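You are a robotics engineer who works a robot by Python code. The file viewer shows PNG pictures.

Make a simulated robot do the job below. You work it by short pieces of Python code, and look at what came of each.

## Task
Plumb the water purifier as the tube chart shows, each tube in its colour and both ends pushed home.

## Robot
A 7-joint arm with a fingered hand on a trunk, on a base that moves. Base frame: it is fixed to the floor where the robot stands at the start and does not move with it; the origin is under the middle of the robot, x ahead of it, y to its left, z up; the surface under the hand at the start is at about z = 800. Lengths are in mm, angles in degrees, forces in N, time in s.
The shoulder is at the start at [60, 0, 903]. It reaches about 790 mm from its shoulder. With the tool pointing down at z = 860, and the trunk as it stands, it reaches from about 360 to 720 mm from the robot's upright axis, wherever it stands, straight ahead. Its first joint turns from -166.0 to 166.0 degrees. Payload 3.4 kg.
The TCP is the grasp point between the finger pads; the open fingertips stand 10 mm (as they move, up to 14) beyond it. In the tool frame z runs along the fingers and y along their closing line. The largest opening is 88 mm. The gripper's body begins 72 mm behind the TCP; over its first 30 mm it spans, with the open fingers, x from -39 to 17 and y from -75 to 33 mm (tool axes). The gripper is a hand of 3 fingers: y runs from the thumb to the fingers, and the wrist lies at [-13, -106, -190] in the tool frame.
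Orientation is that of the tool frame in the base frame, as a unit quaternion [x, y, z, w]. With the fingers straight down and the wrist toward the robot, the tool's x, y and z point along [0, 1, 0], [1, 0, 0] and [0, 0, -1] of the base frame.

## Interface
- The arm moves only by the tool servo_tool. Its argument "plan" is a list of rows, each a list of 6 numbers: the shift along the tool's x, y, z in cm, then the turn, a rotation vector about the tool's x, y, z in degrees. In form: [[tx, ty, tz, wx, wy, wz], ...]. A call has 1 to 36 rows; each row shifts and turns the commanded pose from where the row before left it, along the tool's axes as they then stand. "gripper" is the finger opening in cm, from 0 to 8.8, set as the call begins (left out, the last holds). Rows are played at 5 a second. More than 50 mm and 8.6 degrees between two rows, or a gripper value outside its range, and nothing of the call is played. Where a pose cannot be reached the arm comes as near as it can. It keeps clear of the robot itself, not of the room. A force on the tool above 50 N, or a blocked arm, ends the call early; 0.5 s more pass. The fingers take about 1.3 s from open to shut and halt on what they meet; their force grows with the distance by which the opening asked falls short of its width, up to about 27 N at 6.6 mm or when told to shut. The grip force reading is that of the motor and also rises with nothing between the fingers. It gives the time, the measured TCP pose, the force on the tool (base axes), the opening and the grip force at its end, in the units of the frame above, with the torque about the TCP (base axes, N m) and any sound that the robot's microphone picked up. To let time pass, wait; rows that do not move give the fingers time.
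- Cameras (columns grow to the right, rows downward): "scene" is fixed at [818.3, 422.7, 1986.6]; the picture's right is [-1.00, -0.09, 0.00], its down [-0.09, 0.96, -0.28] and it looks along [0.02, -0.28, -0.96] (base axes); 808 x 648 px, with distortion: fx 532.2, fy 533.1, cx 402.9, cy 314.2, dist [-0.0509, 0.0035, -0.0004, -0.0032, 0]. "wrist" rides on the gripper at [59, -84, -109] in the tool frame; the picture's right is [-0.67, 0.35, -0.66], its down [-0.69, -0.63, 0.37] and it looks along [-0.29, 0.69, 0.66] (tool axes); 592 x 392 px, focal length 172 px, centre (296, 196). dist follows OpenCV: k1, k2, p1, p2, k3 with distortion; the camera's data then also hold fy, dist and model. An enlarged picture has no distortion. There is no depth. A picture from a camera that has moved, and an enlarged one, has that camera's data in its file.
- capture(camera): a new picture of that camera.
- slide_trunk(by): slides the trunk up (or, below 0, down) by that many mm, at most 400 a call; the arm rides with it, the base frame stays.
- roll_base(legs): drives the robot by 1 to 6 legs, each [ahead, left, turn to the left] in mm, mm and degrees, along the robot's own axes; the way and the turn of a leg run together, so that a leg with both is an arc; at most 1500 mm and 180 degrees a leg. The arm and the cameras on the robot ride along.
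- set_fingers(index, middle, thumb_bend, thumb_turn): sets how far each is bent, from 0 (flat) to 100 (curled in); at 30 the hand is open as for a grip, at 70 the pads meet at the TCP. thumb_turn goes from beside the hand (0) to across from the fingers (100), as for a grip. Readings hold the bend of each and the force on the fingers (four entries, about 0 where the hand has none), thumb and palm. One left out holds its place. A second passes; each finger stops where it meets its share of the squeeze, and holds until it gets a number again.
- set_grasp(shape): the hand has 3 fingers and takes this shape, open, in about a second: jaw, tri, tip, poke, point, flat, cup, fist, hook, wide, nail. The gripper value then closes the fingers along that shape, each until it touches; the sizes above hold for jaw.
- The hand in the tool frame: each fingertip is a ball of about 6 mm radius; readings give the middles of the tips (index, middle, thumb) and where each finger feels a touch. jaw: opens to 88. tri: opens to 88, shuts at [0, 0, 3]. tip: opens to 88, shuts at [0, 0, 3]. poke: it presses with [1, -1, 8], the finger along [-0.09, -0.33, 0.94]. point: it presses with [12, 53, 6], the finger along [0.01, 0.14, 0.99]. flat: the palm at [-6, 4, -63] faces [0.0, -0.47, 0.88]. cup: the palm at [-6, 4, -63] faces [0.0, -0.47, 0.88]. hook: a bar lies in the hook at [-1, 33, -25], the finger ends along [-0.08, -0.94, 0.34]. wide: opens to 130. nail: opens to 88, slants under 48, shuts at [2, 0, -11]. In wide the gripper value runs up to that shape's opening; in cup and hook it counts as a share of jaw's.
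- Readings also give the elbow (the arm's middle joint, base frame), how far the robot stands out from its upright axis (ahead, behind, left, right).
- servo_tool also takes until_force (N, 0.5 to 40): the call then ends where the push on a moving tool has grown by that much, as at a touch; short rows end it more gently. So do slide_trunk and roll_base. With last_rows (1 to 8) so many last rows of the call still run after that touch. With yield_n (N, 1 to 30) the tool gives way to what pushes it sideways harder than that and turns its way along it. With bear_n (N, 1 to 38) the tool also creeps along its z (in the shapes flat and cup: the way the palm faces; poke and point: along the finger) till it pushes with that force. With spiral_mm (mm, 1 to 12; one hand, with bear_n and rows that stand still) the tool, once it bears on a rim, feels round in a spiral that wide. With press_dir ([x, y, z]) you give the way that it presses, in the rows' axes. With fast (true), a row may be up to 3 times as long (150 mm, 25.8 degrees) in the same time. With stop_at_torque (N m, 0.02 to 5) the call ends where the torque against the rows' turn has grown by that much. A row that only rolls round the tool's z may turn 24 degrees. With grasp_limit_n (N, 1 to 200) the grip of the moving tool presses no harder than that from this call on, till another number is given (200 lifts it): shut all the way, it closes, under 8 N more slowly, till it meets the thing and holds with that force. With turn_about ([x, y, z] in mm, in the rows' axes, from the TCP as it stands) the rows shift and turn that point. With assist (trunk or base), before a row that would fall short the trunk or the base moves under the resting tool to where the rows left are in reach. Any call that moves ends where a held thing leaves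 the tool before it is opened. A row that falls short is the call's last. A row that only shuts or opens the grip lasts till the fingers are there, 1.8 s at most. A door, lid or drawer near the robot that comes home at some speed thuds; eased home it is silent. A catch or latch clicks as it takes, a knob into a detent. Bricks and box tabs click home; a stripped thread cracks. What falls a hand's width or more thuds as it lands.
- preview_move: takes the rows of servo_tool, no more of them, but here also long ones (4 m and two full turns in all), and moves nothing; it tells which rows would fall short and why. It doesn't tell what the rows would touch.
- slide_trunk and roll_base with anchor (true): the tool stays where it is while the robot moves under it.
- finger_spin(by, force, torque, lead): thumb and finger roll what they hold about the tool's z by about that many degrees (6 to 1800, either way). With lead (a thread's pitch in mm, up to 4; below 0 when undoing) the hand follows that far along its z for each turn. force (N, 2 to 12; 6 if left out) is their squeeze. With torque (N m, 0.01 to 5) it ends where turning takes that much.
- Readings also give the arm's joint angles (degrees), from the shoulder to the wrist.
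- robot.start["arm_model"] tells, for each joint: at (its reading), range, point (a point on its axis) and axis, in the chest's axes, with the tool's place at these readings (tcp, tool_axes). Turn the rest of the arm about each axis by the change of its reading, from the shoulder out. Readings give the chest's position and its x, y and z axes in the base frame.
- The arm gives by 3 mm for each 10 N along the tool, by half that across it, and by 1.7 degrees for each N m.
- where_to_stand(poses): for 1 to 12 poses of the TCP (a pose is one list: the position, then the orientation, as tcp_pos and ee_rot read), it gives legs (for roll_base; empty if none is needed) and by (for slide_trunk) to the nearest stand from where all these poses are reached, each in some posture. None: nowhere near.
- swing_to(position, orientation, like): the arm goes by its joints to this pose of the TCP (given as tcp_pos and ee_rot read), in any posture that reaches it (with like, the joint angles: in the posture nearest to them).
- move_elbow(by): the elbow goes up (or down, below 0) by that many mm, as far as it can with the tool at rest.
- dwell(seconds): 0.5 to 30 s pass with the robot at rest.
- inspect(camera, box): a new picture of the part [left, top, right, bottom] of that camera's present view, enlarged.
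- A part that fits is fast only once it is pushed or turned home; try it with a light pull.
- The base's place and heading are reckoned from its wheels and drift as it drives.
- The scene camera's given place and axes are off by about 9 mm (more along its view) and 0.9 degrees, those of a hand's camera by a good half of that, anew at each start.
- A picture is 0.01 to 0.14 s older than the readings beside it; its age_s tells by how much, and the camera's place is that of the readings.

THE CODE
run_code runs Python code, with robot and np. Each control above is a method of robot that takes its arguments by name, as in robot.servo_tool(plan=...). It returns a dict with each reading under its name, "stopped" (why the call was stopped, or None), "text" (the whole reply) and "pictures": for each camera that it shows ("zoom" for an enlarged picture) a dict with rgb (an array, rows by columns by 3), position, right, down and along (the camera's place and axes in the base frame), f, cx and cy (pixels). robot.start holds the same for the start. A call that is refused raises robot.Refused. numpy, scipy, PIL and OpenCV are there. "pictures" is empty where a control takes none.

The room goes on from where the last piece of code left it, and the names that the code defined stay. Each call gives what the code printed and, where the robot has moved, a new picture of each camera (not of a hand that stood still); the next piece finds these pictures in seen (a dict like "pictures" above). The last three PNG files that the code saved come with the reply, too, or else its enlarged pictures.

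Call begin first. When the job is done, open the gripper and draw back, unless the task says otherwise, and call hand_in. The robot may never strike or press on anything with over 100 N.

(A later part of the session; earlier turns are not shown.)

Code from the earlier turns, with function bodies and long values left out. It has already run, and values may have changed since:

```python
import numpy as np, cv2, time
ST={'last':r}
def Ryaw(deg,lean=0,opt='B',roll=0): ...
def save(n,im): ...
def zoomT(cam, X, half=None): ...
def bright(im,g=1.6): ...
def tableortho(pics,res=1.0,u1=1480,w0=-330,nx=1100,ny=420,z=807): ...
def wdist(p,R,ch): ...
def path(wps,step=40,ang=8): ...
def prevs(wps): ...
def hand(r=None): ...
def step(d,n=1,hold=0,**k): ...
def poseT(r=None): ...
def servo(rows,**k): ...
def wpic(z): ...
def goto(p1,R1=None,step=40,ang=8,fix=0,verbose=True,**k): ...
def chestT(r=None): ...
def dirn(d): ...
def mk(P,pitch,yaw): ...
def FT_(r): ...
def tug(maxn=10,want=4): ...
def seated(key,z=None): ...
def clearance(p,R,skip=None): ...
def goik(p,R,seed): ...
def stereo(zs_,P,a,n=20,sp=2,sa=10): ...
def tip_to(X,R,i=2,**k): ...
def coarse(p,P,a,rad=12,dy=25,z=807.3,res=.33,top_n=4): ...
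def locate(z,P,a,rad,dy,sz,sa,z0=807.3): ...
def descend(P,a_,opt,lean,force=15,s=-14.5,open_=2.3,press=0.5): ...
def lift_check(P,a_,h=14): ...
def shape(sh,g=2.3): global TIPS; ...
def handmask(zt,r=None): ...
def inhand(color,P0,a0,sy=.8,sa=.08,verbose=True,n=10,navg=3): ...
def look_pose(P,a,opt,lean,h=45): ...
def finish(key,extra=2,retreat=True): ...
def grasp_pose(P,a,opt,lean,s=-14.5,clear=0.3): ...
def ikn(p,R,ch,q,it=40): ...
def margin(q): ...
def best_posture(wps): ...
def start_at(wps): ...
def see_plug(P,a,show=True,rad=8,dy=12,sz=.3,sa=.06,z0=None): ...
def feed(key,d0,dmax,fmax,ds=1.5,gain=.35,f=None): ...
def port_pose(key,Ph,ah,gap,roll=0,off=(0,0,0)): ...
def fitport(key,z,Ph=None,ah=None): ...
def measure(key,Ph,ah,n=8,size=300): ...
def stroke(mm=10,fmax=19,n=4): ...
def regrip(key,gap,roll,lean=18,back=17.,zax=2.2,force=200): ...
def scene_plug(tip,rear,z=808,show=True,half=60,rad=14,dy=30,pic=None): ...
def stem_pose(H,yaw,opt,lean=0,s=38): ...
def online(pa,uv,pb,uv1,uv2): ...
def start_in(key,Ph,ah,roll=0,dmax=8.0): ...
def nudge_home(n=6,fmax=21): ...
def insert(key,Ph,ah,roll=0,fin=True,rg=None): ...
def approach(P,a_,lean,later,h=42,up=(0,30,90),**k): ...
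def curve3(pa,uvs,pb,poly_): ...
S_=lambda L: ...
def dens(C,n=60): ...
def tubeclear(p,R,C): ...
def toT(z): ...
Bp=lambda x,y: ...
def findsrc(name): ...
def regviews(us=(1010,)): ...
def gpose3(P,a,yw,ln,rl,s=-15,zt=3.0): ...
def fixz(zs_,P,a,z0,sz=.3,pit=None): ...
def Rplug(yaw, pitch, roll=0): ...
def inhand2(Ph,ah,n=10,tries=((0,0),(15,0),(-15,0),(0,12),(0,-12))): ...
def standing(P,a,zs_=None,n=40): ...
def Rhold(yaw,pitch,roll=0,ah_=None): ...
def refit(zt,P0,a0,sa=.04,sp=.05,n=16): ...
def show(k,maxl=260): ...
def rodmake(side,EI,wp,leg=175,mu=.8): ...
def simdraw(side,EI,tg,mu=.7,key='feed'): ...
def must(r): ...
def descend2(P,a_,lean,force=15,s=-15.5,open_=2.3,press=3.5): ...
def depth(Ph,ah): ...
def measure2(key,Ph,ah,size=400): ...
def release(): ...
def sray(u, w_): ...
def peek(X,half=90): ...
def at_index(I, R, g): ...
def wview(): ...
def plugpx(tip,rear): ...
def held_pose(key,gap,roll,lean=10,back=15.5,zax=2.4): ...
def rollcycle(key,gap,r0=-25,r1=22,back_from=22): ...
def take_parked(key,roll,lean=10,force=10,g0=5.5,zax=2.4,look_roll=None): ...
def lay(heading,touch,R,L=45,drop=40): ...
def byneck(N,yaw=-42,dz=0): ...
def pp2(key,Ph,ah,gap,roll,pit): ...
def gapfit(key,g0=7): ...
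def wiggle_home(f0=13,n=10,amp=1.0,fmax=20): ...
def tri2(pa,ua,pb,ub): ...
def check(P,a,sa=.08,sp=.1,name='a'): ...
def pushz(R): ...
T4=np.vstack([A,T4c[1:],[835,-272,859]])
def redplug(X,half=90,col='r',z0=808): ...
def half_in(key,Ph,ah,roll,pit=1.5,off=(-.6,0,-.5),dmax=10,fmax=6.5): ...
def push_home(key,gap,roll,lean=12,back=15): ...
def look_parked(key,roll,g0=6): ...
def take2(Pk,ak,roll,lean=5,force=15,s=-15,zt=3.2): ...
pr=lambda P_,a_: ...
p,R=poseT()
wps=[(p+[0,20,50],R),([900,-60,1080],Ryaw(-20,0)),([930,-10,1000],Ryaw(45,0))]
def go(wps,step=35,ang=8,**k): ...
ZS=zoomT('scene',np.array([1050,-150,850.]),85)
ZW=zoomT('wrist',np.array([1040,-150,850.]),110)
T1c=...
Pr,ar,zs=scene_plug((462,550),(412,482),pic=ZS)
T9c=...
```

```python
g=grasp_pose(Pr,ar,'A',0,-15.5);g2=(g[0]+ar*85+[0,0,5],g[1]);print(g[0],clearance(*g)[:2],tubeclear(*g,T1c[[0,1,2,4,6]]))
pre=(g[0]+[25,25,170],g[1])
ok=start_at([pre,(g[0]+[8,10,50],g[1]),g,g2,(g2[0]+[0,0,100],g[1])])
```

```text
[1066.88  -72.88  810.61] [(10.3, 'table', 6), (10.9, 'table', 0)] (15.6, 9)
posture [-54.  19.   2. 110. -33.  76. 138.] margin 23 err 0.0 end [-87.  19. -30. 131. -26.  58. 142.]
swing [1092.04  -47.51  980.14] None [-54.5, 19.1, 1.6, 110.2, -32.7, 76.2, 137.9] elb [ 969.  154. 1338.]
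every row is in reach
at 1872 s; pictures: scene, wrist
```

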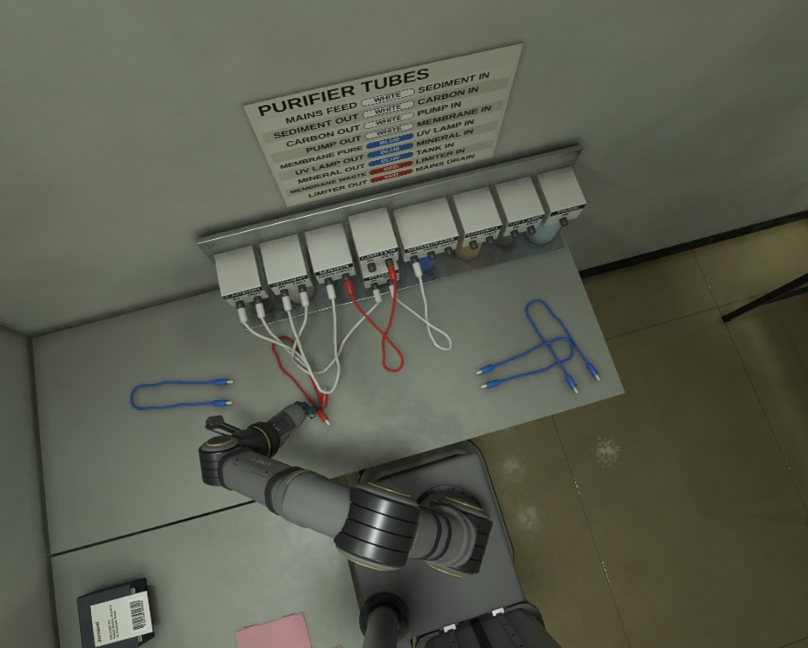

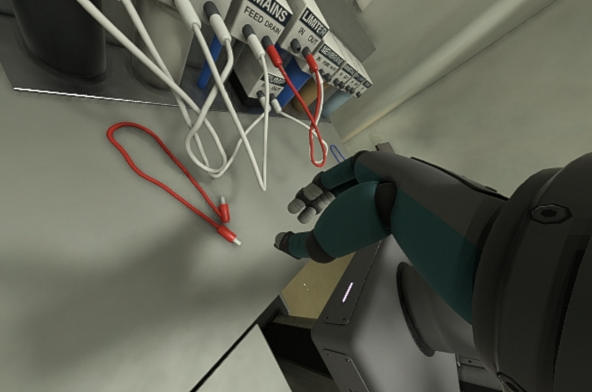

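```python
Pr,ar,z=see_plug(Pr,ar,rad=6,dy=8)
g=grasp_pose(Pr,ar,'A',0,-8)
go([(g[0]+[6,10,50],g[1]),(g[0]+[0,0,20],g[1])],gripper=2.2)
r=goto(g[0]+[0,0,1],g[1],step=5,until_force=3,verbose=False);hand();print(poseT()[0]-g[0])
servo([[0]*6]*3,gripper=0,grasp_limit_n=10);hand()
p,R=poseT();r=goto(p+ar*85+[0,0,3],R,step=15,verbose=False);hand()
```

```text
plug [1058.62  -57.13  807.97] yaw 113.9 pitch 0.6 score 0.79/141 moved [-1.16 -0.25  0.09]
w 21.2 ff 0.0 [0.0, 0.0, 0.0, 0.0, 0.0, 0.0] tips [[4.7, 16.5, 4.0], [-9.4, 16.9, 4.5], [-0.3, -18.3, 2.1]] touch None F [ 0.9  0.4 -0.5] stop None []
[-0.94  0.64  1.35]
w 10.0 ff 10.1 [6.0, 3.2, 0.0, 0.0, 9.3, 0.1] tips [[5.9, 10.2, 2.7], [-9.4, 9.5, 2.6], [-0.2, -13.1, 2.1]] touch [[4.6, 6.2, 2.9], [-7.7, 6.2, 2.7], [0.1, -9.6, 3.1]] F [-0.04 -0.95 -0.4 ] stop None []
w 9.9 ff 9.9 [6.0, 3.2, 0.0, 0.0, 9.2, 0.1] tips [[5.9, 10.2, 2.7], [-9.4, 9.5, 2.6], [-0.2, -13.1, 2.1]] touch [[4.6, 5.7, 3.1], [-7.5, 5.9, 3.1], [0.0, -9.3, 2.4]] F [-0.52 -0.23 -0.4 ] stop None []
at 1880 s; pictures: scene, wrist, look.png
```

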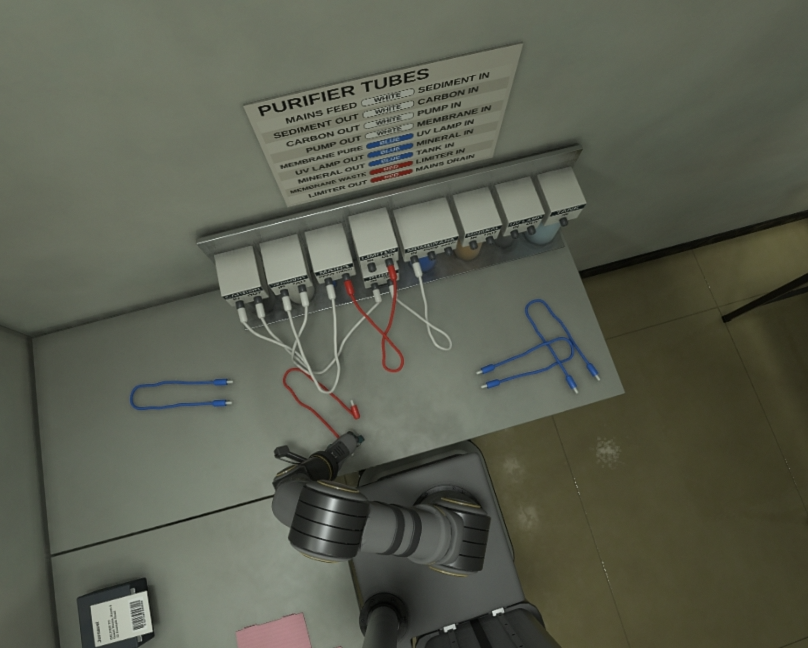

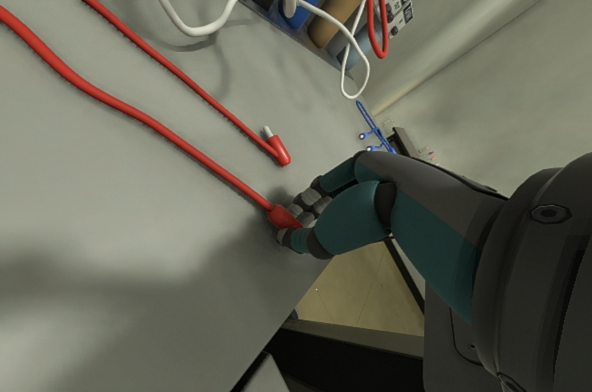

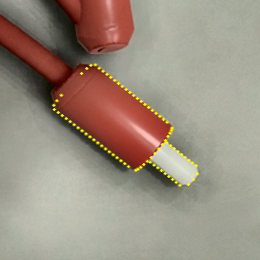

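```python
step([0,0,-3],1,1,until_force=2);servo([[0]*6]*2,gripper=2.3);must(step([5,0,60],3))
Pr=Pr+ar*85
Ph0,ah0=mk([13,0,4.5],4,0)
g=grasp_pose(Pr,ar,'B',3,-15.5)
endw=[([500,-235,1060],Ryaw(-90,4)),port_pose('uv_out',Ph0,ah0,10,0),port_pose('uv_out',Ph0,ah0,-9,0)]
W1=[(g[0]+[0,0,120],g[1]),g,([990,10,880],Ryaw(130,3)),([920,0,1020],Ryaw(160,3)),([830,-30,1130],Ryaw(195,3)),([700,-110,1160],Ryaw(240,3)),([590,-220,1150],Ryaw(270,4))]+endw
W2=[(g[0]+[0,0,120],g[1]),g,([990,10,880],Ryaw(114,3)),([900,-20,1020],Ryaw(114,3)),([760,-60,1130],Ryaw(100,3)),([660,-110,1160],Ryaw(30,3)),([610,-180,1160],Ryaw(-40,3)),([590,-220,1150],Ryaw(-90,4))]+endw
for W in (W1,W2):
    W=[(np.array(p,float),R) for p,R in W];print([round(wdist(*w,chestT())) for w in W]);best_posture(W)
```

```text
[285, 304, 301, 344, 406, 442, 505, 523, 522, 539]
posture [ 63.  62.  86. 135. 148. -48. 112.] margin 0 err 31.4 end [ 46.  61.  39.  55. 107. -67. -88.]
[285, 304, 277, 326, 439, 449, 442, 505, 523, 522, 539]
posture [   8.   11.   22.  135.   43.   53. -131.] margin 11 err 0.0 end [ 25.  55.  -5.  55. -34.  54.  81.]
at 1883 s; pictures: scene, wrist
```

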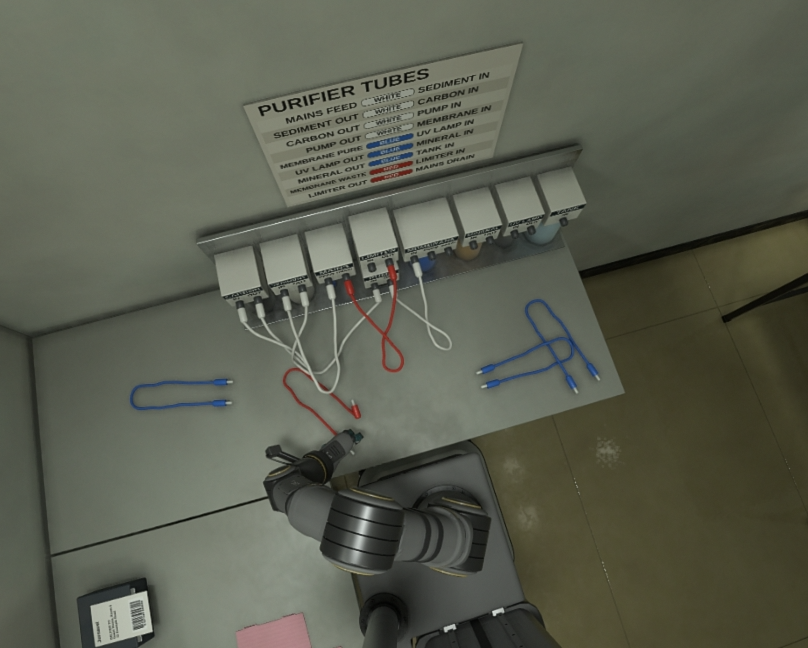

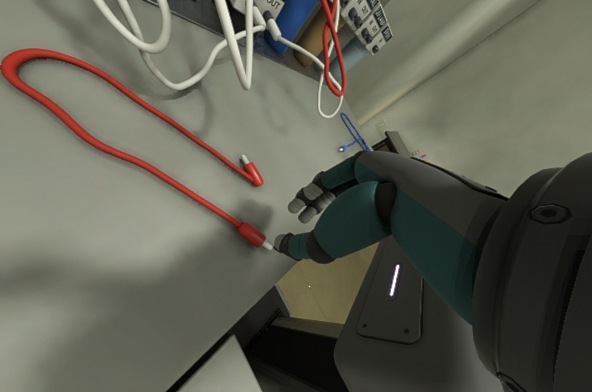

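```python
Wc=[([1060,45,835],Ryaw(108,3)),([1140,80,870],Ryaw(90,3)),([1215,70,1000],Ryaw(50,3)),([1200,25,1130],Ryaw(-10,3)),([1080,-30,1170],Ryaw(-70,3)),([870,-75,1180],Ryaw(-90,4)),([700,-140,1180],Ryaw(-90,4)),([570,-235,1150],Ryaw(-90,4)),([505,-245,1050],Ryaw(-90,4)),port_pose('uv_out',Ph0,ah0,10,0),port_pose('uv_out',Ph0,ah0,-9,0)]
Wc=[(np.array(p,float),R) for p,R in Wc]
lp=look_pose(Pr,ar,'B',3,45)
W=[(lp[0]+[0,0,90],lp[1]),lp,g]+Wc;print([round(wdist(*w,chestT())) for w in W],[tubeclear(*w,T1c[[0,1,2,4,6]])[0] for w in W[:4]])
p,R=poseT();go([(p+[0,0,110],R)])
ok=start_at(W)
```

```text
[311, 316, 304, 260, 234, 280, 399, 438, 390, 430, 525, 526, 522, 539] [92.9, 48.7, 51.7, 93.0]
posture [   8.   13.   23.  129.   41.   56. -126.] margin 9 err 2.1 end [ 40.  58.  25.  55. 119. -62. -90.]
swing [1040.51  -15.75  947.54] None [6.2, 12.7, 21.2, 129.1, 41.1, 56.5, -126.3] elb [ 876.  130. 1352.]
every row is in reach
at 1889 s; pictures: scene, wrist
```

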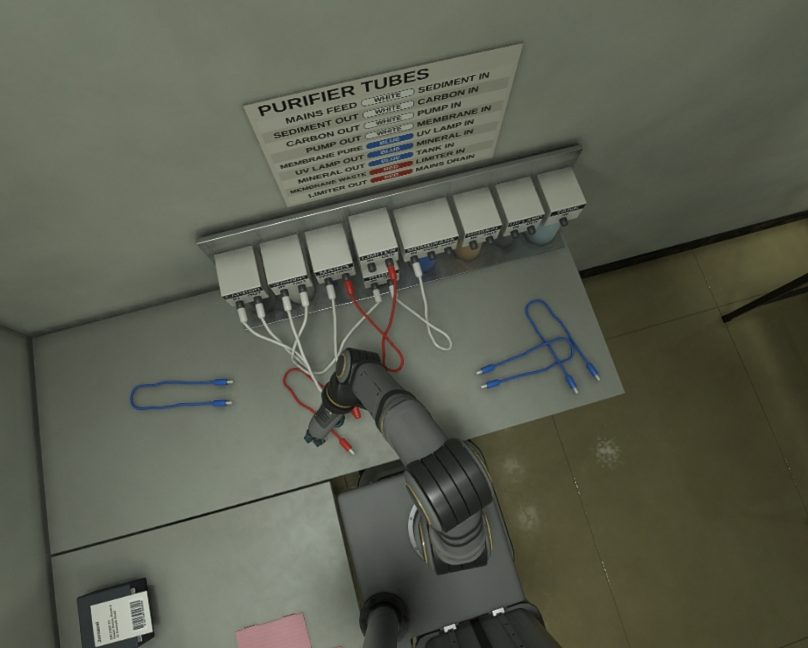

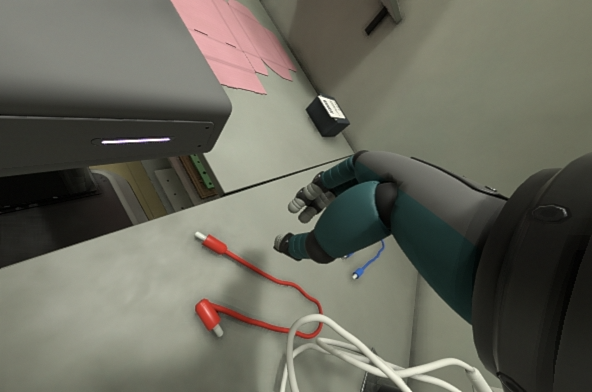

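```python
Wc[2]=(np.array([1235,60,1000.]),Ryaw(50,3));Wc[1]=(np.array([1150,75,870.]),Ryaw(90,3))
Pr,ar=plugpx((196,235),(225,251));print(Pr,ar)
lp=look_pose(Pr,ar,'B',3,45);go([lp]);must(goto(*lp,verbose=False))
Pr,ar,z=see_plug(Pr,ar,rad=8,dy=12)
if ST['score']>.7:
    g=grasp_pose(Pr,ar,'B',4,-15.5);print(prevs([g]+Wc))
    descend2(Pr,ar,4,force=14,s=-15.5,open_=2.4,press=2.5);Ph,ah=check(Pr,ar)
```

```text
[1022.86   18.56  808.  ] [-0.51  0.86  0.  ]
plug [1023.65   19.84  807.97] yaw 117.9 pitch -0.1 score 0.86/156 moved [ 0.8   1.28 -0.03]
every row is in reach
down at [-0.03 -0.33 -1.4 ] [-0.59 -0.74  3.8 ] [0.0, 0.0, 0.0, 0.0, 2.8, 0.1] [None, None, [2.5, -22.4, 10.1]]
w 9.0 ff 14.4 [8.7, 4.1, 0.0, 0.1, 14.8, 0.0] tips [[5.4, 8.8, 3.6], [-9.7, 10.2, 3.3], [-0.3, -12.8, 2.9]] touch [[5.0, 6.2, 3.0], [-9.9, 5.9, 3.4], [1.9, -10.1, 4.1]] F [-1.08 -0.01  1.  ] stop None []
refit P [14.58 -2.08  3.72] pitch 5.0 yaw 0.7 tip [28.33 -1.92  4.93] y0 -1.7 score 0.87
depth [-0.7, -1.7, -0.5] touch dz [-0.6, 0.1, 1.2]
at 1897 s; pictures: scene, wrist, look.png, a.png
```

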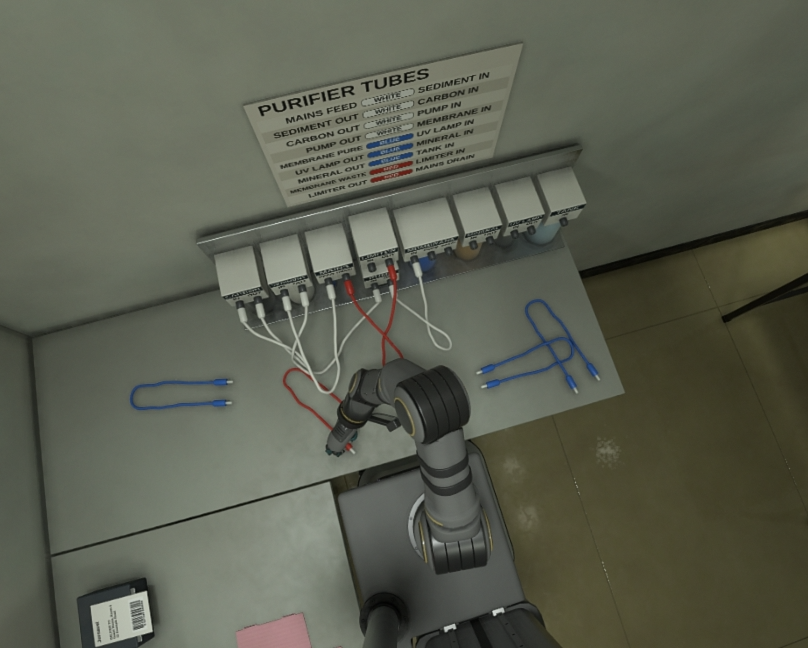

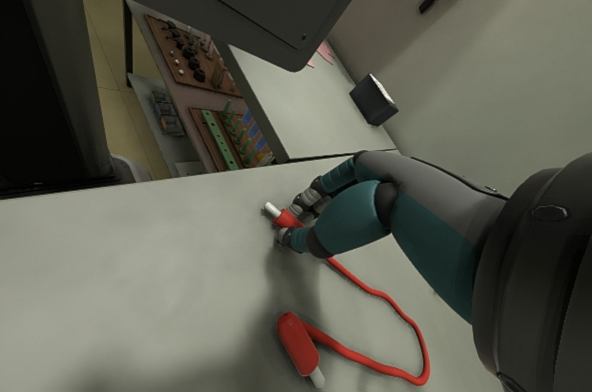

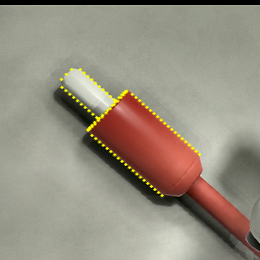

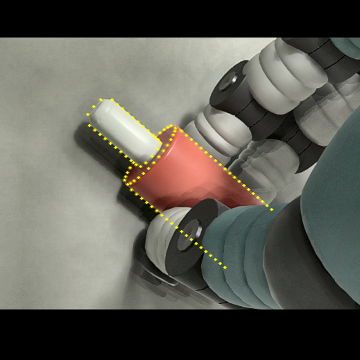

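```python
go(Wc[:5],step=40,ang=8.4);hand()
p,R=poseT();Ph,ah=check(p+R@Ph,R@ah)
```

```text
w 8.9 ff 13.9 [9.2, 4.1, 0.0, 0.1, 13.2, 0.0] tips [[3.7, 8.8, 2.9], [-9.7, 10.2, 3.3], [0.1, -11.7, 3.0]] touch [[3.7, 5.6, 2.2], [-8.6, 6.3, 2.9], [0.2, -9.2, 3.3]] F [-0.89 -0.09  0.3 ] stop None []
refit P [13.44 -0.43  2.82] pitch -5.6 yaw 2.3 tip [27.16  0.11  1.48] y0 -1.2 score 0.87
depth [0.9, 1.8, 1.1] touch dz [-0.7, -0.4, 0.3]
at 1904 s; pictures: scene, wrist, a.png
```

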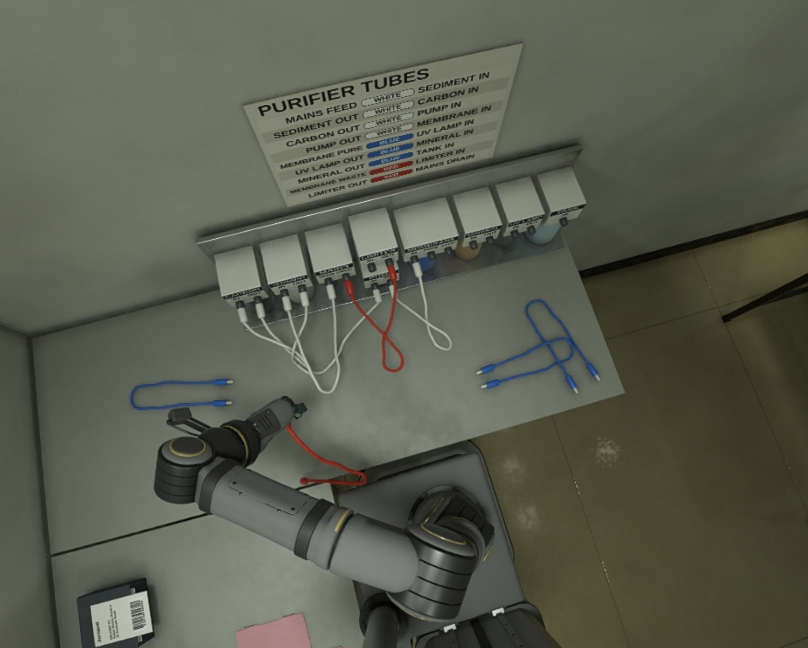

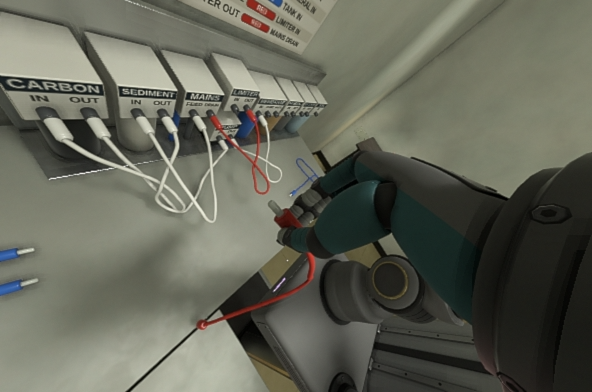

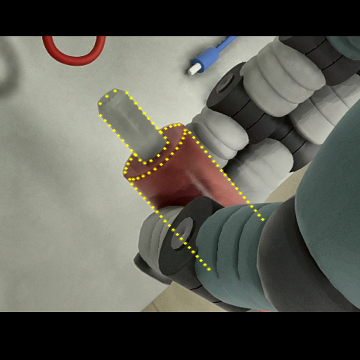

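```python
key='uv_out';roll=8
print(wdist(*pp2(key,Ph,ah,-9,roll,4),chestT()),clearance(*pp2(key,Ph,ah,-9,roll,4)))
go([([880,-95,1180],Ryaw(-90,4)),([700,-140,1180],Ryaw(-90,4)),([570,-230,1150],Ryaw(-90,4)),([505,-240,1050],Ryaw(-90,2)),pp2(key,Ph,ah,14,roll,5)],step=45)
Ph,ah,im=measure2(key,Ph,ah);save('a',im);hand()
```

```text
541.1924475202859 [(8.4, 'uv_out', 0), (10.9, 'block495', 4), (12.0, 'uv_in', 6)]
refit P [13.42 -1.41 -0.03] pitch -18.5 yaw -1.7 tip [26.5  -1.82 -4.42] y0 -0.7 score 0.86
port [-0.27 -1.41  0.05] (47, 48) | tip-port u -1.2 gap 13.6 z 4.4 axis [ 0.08 -0.95  0.3 ] depth [0.2, 3.3, 2.0]
w 7.3 ff 14.2 [8.7, 4.6, 0.1, 0.0, 13.4, 0.0] tips [[6.2, 9.8, 2.2], [-9.9, 10.2, 4.5], [-1.4, -11.4, 2.9]] touch [[5.4, 5.9, 3.0], [-9.2, 6.0, 4.7], [-0.6, -7.2, 2.8]] F [-0.13 -0.06 -0.8 ] stop None []
at 1910 s; pictures: scene, wrist, a.png
```

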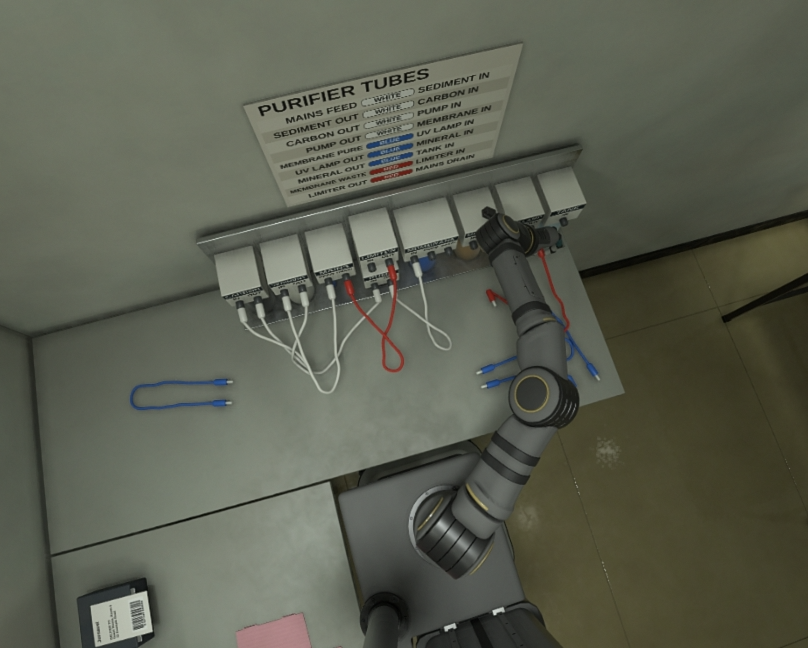

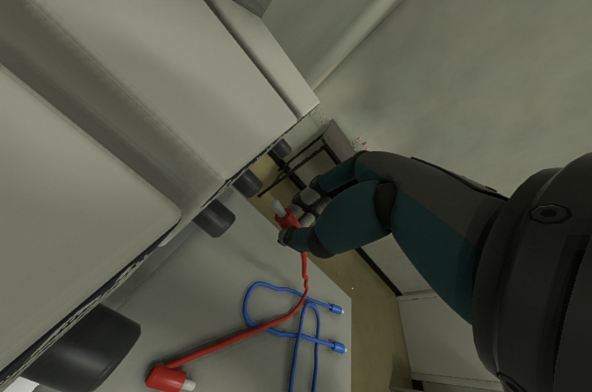

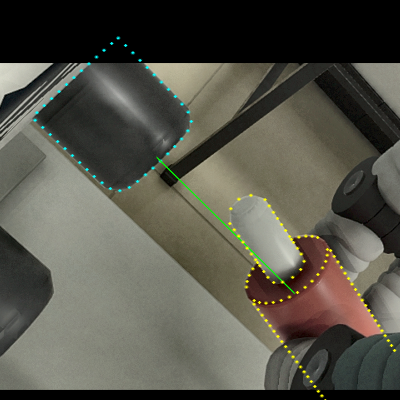

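```python
g=grasp_pose(np.array([560,-228,808.]),dirn(-90),'B',2,-15.5);print(clearance(*g))
p,R=poseT();go([([530,-225,930],g[1]),(g[0]+[0,0,25],g[1])],step=35)
r=goto(g[0]+[0,0,0],g[1],step=5,until_force=4,verbose=False);hand();print(poseT()[0]-g[0])
servo([[0]*6]*3,gripper=2.4)
lp=look_pose(np.array([560,-228,808.]),dirn(-90),'B',6,45);go([(g[0]+[0,0,30],g[1]),lp],step=20)
Pr,ar,z=see_plug(np.array([560,-228,808.]),dirn(-90),rad=10,dy=20)
```

```text
[(10.3, 'table', 6), (10.9, 'table', 1), (11.4, 'table', 0)]
w 9.7 ff 14.5 [8.9, 5.5, 0.0, 0.0, 15.0, 0.0] tips [[6.1, 9.7, 3.6], [-10.2, 9.5, 2.6], [1.2, -11.9, 0.9]] touch [[5.2, 7.1, 3.0], [-9.1, 6.6, 2.5], [1.2, -7.5, 2.8]] F [ 0.15 -0.17  0.1 ] stop stopped in row 5: the force on the tool changed by as much as was asked; the commanded pose now lies on the row's line, as far along as the tool got []
[-0.43  0.33 13.35]
plug [ 565.8  -234.32  807.93] yaw -67.7 pitch -6.0 score 0.28/154 moved [ 5.8  -6.32 -0.07]
at 1918 s; pictures: scene, wrist, look.png
```

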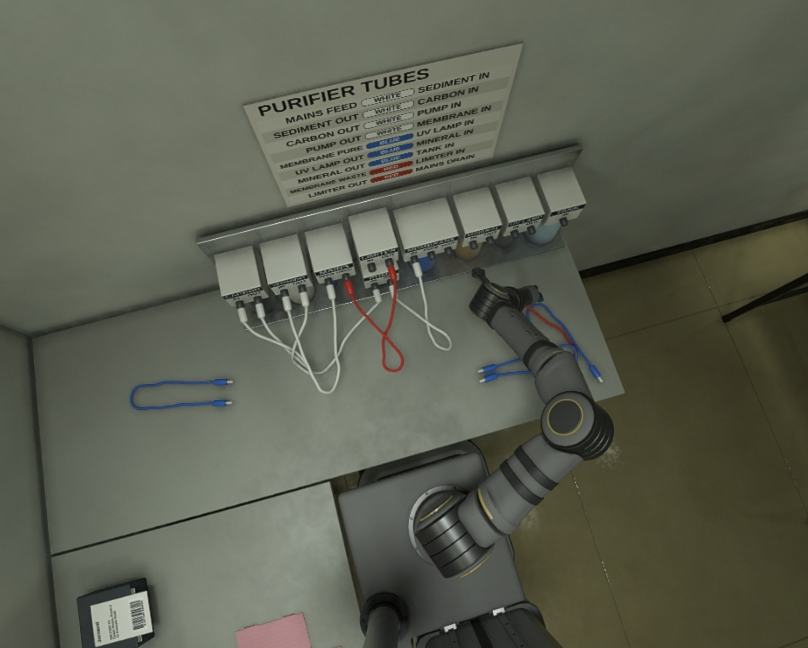

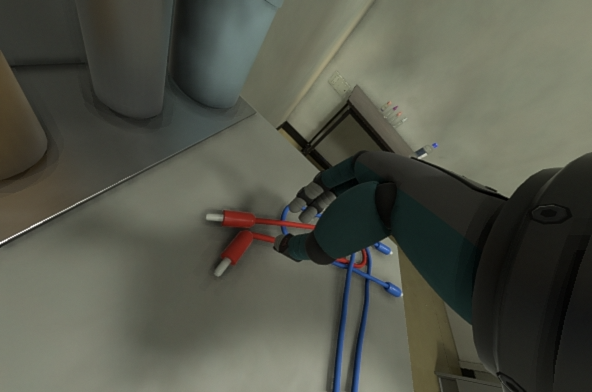

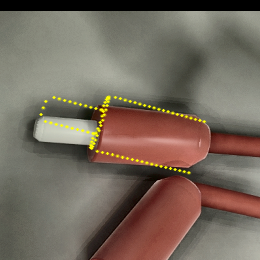

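```python
zz=zoomT('wrist',np.array([570,-200,808.]),110);save('a',tableortho([zz],res=.4,u1=700,nx=300,w0=-310,ny=260))
Pr,ar=plugpx((206,217),(255,221));Pr,ar,z=see_plug(Pr,ar,rad=6,dy=12)
Ps,as_=plugpx((216,275),(249,233));Ps,as_,z=see_plug(Ps,as_,rad=6,dy=12,show=False)
```

```text
plug [ 569.32 -233.52  808.16] yaw -56.3 pitch -3.9 score 0.86/154 moved [ 0.17 -0.85  0.16]
plug [ 596.47 -207.64  808.69] yaw -3.9 pitch -0.3 score 0.89/154 moved [ 0.14 -0.13  0.69]
at 1918 s; pictures: a.png, look.png
```

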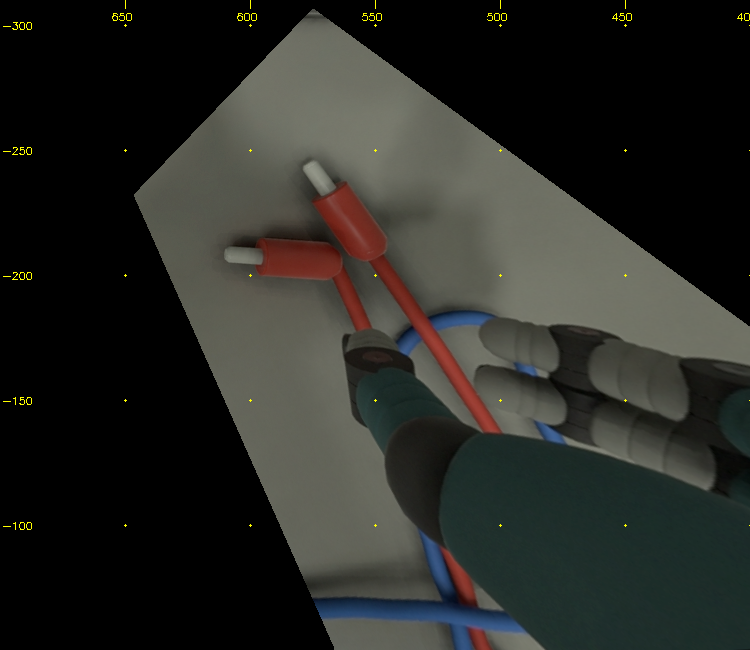

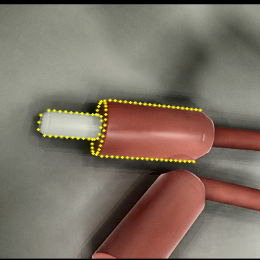

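```python
p,R=poseT();go([(p+[0,0,130],R),([760,-190,1050],Ryaw(-90,4))])
ZS=zoomT('scene',np.array([560,-110,807.]),90);save('a',tableortho([ZS],res=.45,u1=740,nx=370,w0=-300,ny=380))
```

```text
at 1921 s; pictures: scene, wrist, a.png
```

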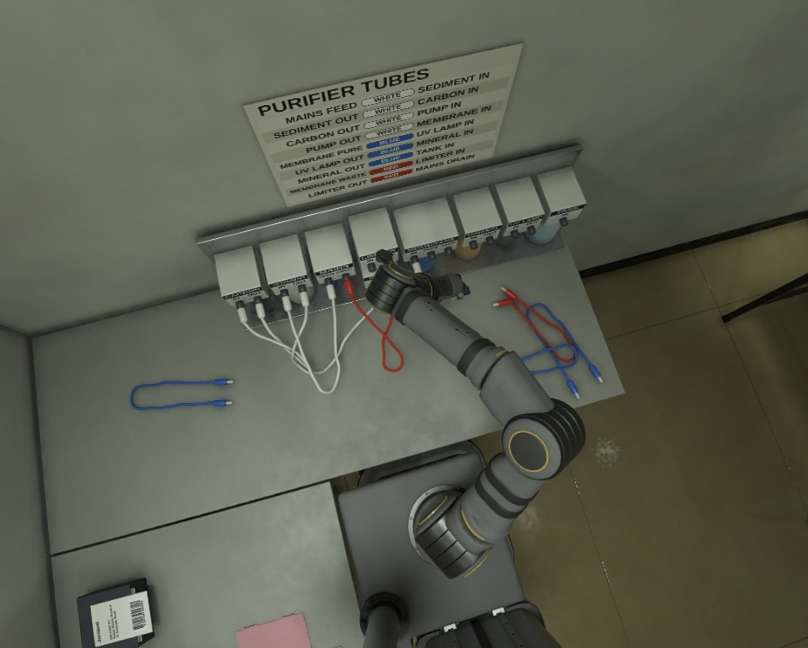

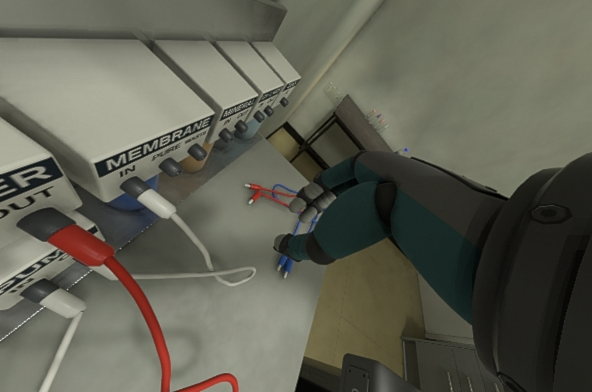

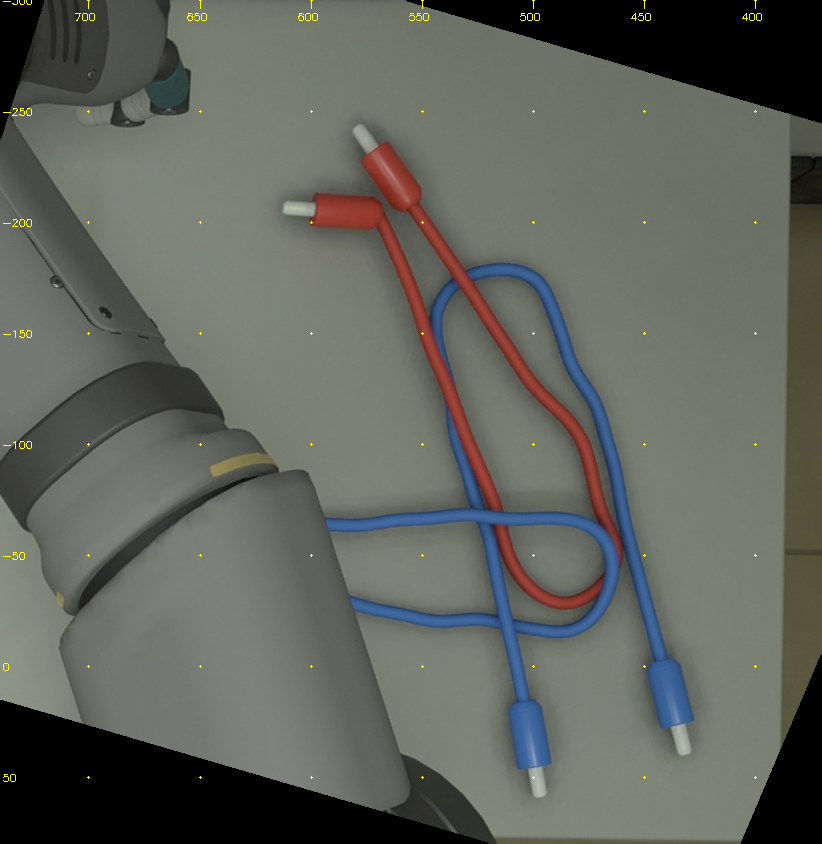

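```python
lp=look_pose(Ps,as_,'B',3,45);g=grasp_pose(Ps,as_,'B',3,-5)
go([([660,-190,1000],Ryaw(-40,3)),(lp[0]+[0,0,40],lp[1]),lp],gripper=2.1);must(goto(*lp,verbose=False))
Ps,as_,z=see_plug(Ps,as_,rad=6,dy=12);g=grasp_pose(Ps+[0,.8,0],as_,'B',3,-6)
go([(g[0]+[0,0,22],g[1])]);r=goto(g[0]+[0,0,.8],g[1],step=5,until_force=3,verbose=False);hand();print(poseT()[0]-g[0])
servo([[0]*6]*3,gripper=0,grasp_limit_n=9);hand()
p,R=poseT();print(tubeclear(p+[62,-45,0],R,T4),clearance(p+[62,-45,0],R))
go([(p+[25,-10,3],R),(p+[62,-48,3],R)],step=10);hand()
```

```text
Traceback (most recent call last):
  File "code290", line 3, in <module>
    go([([660,-190,1000],Ryaw(-40,3)),(lp[0]+[0,0,40],lp[1]),lp],gripper=2.1);must(goto(*lp,verbose=False))
    ~~^^^^^^^^^^^^^^^^^^^^^^^^^^^^^^^^^^^^^^^^^^^^^^^^^^^^^^^^^^^^^^^^^^^^^^^
  File "code278", line 4, in go
    if not t.startswith('every'):raise RuntimeError(t)
                                 ^^^^^^^^^^^^^^^^^^^^^
RuntimeError: would fall short: row 2, 3 (row 2: joint 7 at its end (1 is at the shoulder); short by 17.0 mm and 4.0 degrees; another posture of the arm reaches the last pose; with assist the robot looks for a place from which the rows are in reach)
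at 1921 s; pictures: scene, wrist
```

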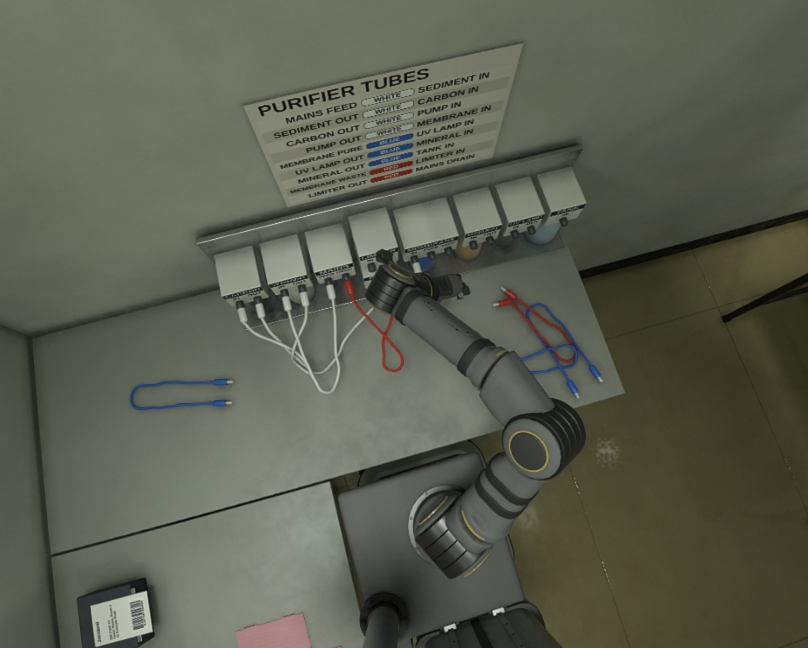

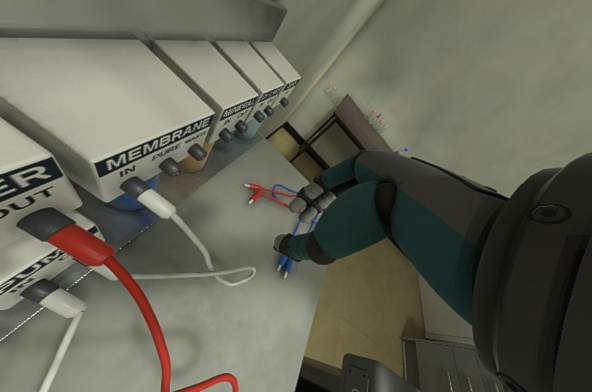

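```python
print(ST['last']['joint angles'])
gs=grasp_pose(Pr,ar,'B',6,-15.5)
W=[(np.array([650,-60,1100.]),Ryaw(-40,3)),(lp[0]+[0,0,60],lp[1]),lp,g,(g[0]+[62,-48,3],g[1]),(gs[0]+[0,0,50],gs[1]),gs,([560,-240,930],Ryaw(-85,5)),port_pose('uv_out',Ph0,ah0,-9,4)]
go([([700,-70,1110],Ryaw(-80,4))])
ok=start_at(W)
```

```text
[63.9, 40.0, 82.6, 104.3, 105.3, -91.8, -54.6]
posture [ 70. -22.  22. 129.  25.  36. -21.] margin 50 err 0.0 end [ 39.  56.  24.  59. 114. -61. -85.]
swing [ 650.03  -59.51 1099.74] None [71.4, -21.9, 23.4, 129.2, 25.3, 36.3, -21.2] elb [ 937.  229. 1360.]
every row is in reach
at 1927 s; pictures: scene, wrist
```

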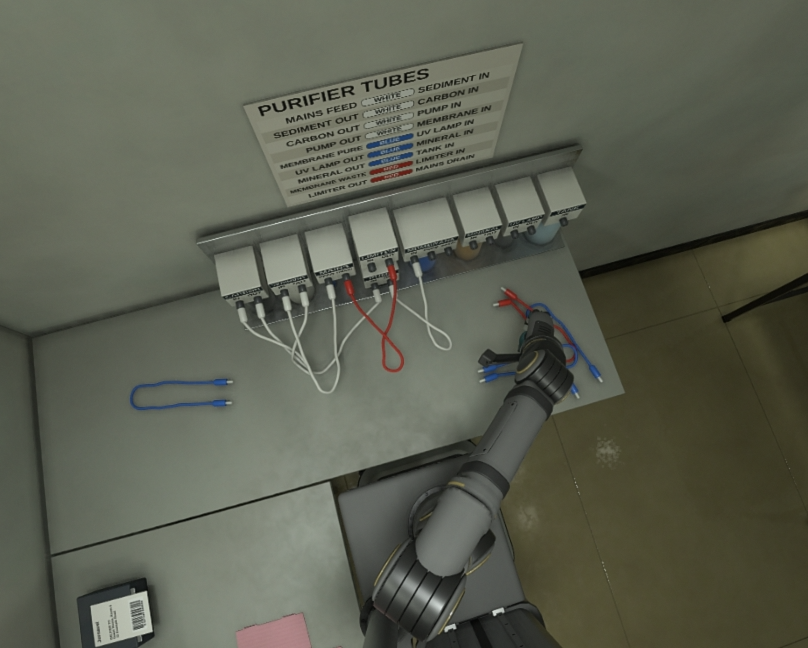

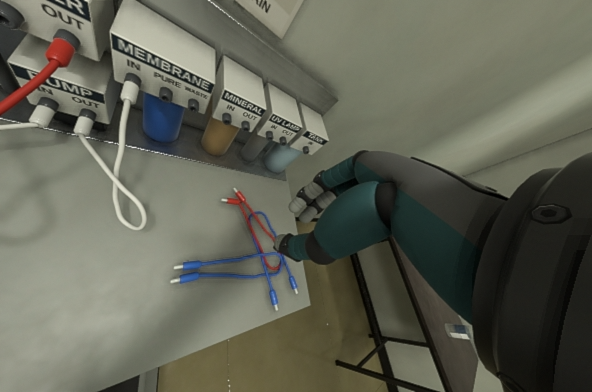

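```python
go([(lp[0]+[0,0,60],lp[1]),lp],gripper=2.1);must(goto(*lp,verbose=False))
Ps,as_,z=see_plug(Ps,as_,rad=6,dy=12);g=grasp_pose(Ps+[0,.8,0],as_,'B',3,-6)
go([(g[0]+[0,0,22],g[1])]);r=goto(g[0]+[0,0,.8],g[1],step=5,until_force=3,verbose=False);hand();print(poseT()[0]-g[0])
servo([[0]*6]*3,gripper=0,grasp_limit_n=9);hand()
p,R=poseT();print(tubeclear(p+[62,-45,0],R,T4),clearance(p+[62,-45,0],R))
go([(p+[25,-10,3],R),(p+[62,-48,3],R)],step=10);hand()
```

```text
plug [ 597.67 -206.75  808.01] yaw -4.5 pitch -0.6 score 0.85/154 moved [ 1.2   0.89 -0.68]
w 23.6 ff 0.0 [0.1, 0.1, 0.1, 0.0, 0.4, 0.1] tips [[5.2, 17.5, 3.1], [-8.5, 17.6, 3.8], [0.1, -16.9, 1.9]] touch [None, None, [2.9, -19.9, 9.3]] F [ 0.56 -0.22  0.6 ] stop None []
[-0.12  0.07  0.75]
w 11.5 ff 9.3 [4.1, 4.4, 0.0, 0.0, 7.5, 0.0] tips [[5.2, 10.2, 3.5], [-10.1, 9.9, 3.2], [0.8, -12.8, 2.0]] touch [[5.3, 6.1, 3.4], [-10.1, 7.3, 4.8], [0.9, -8.2, 2.3]] F [ 0.56 -0.22  0.4 ] stop None []
(36.2, 17) [(10.9, 'table', 6), (11.3, 'table', 1), (12.1, 'table', 0)]
w 11.4 ff 6.2 [2.2, 3.6, 0.0, 0.0, 4.9, 0.0] tips [[4.1, 8.4, 3.1], [-10.1, 10.3, 3.7], [1.0, -11.7, 1.4]] touch [[3.2, 6.2, 2.1], [-8.7, 6.2, 3.0], [0.0, -7.2, 2.4]] F [-0.28  0.11  0.  ] stop None []
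at 1936 s; pictures: scene, wrist, look.png
```

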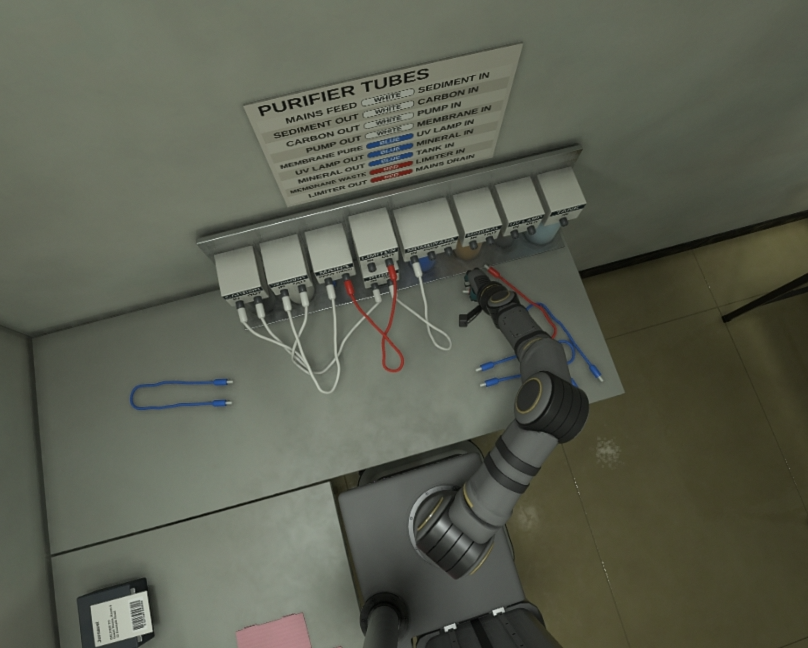

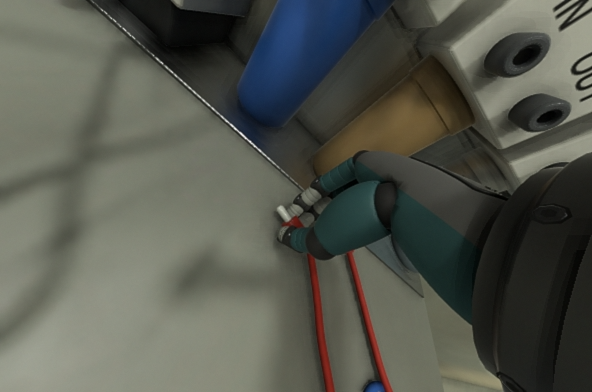

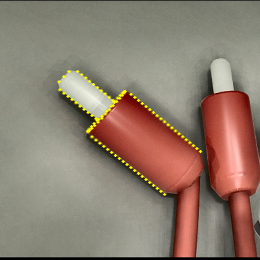

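```python
p,R=poseT();print(tubeclear(p+[20,35,0],R,T4))
go([(p+[20,35,0],R)],step=8);step([0,0,-3],1,1,until_force=2);servo([[0]*6]*2,gripper=2.3)
p,R=poseT();go([(p+[0,0,35],R),(p+[-90,0,60],Ryaw(-40,4))],step=25)
zz=zoomT('wrist',np.array([630,-250,808.]),100);save('a',tableortho([zz],res=.35,u1=740,nx=220,w0=-330,ny=200))
```

```text
(34.2, 17)
at 1945 s; pictures: scene, wrist, a.png
```

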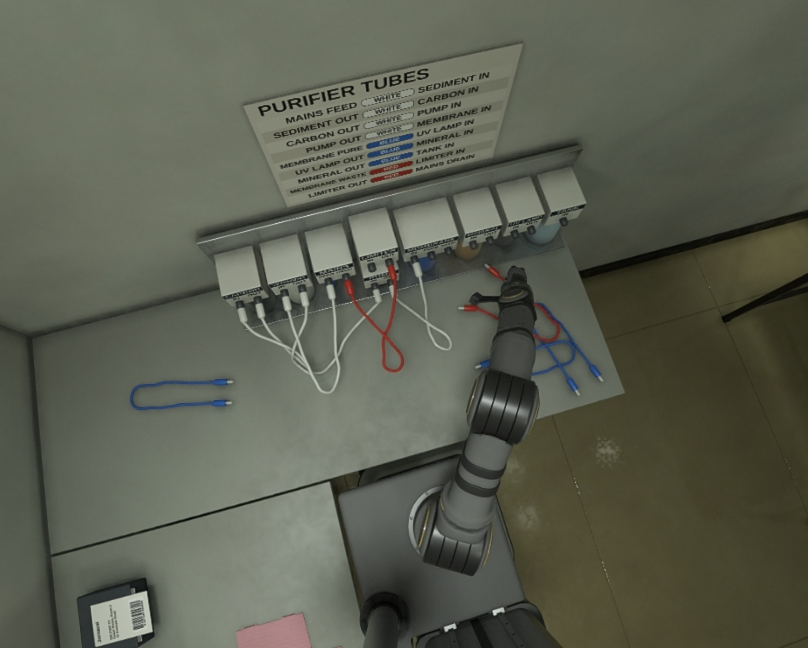

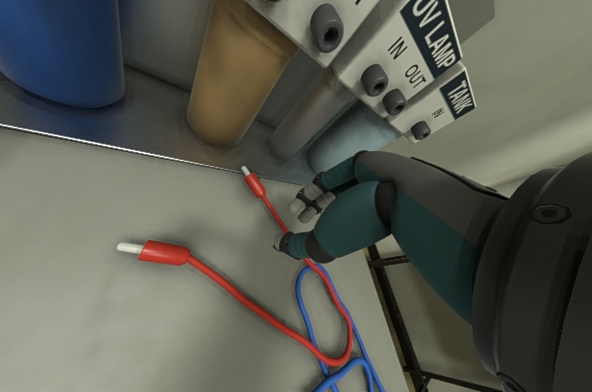

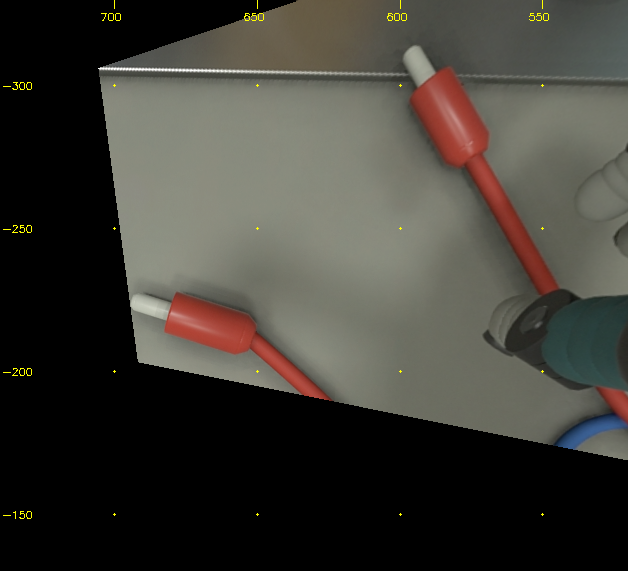

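```python
Pr,ar,z=see_plug(np.array([588,-300,808.]),dirn(-62),rad=6,dy=12)
for ln in (4,7,9):
    for dy in (0,8):
        g=grasp_pose(Pr-ar*15+dirn(np.degrees(np.arctan2(ar[1],ar[0]))+dy)*15,dirn(np.degrees(np.arctan2(ar[1],ar[0]))+dy),'B',ln,-15.5);print(ln,dy,[c for c in sorted(clearance(g[0]+[0,0,8],g[1]))],wdist(*g,chestT()),tubeclear(*g,T4))
```

```text
plug [ 590.1  -299.74  807.7 ] yaw -60.3 pitch -0.8 score 0.81/141 moved [ 2.1   0.26 -0.3 ]
4 0 [(2.2, 'waste', 17), (14.7, 'cans', 4), (15.2, 'cans', 2)] 485.1252168618164 (71.3, 17)
4 8 [(12.4, 'cans', 4), (12.7, 'cans', 2), (13.6, 'waste', 17)] 480.4665743712454 (70.4, 17)
7 0 [(6.0, 'waste', 17), (16.8, 'cans', 2), (17.4, 'cans', 4)] 478.58775150917927 (71.5, 17)
7 8 [(14.2, 'cans', 2), (15.0, 'cans', 4), (18.3, 'table', 6)] 475.2427293122275 (72.4, 17)
9 0 [(9.2, 'waste', 17), (17.9, 'cans', 2), (18.3, 'table', 6)] 474.44834542002184 (72.1, 17)
9 8 [(15.3, 'cans', 2), (16.7, 'cans', 4), (18.3, 'table', 6)] 471.99460337712713 (74.0, 17)
at 1945 s; pictures: look.png
```

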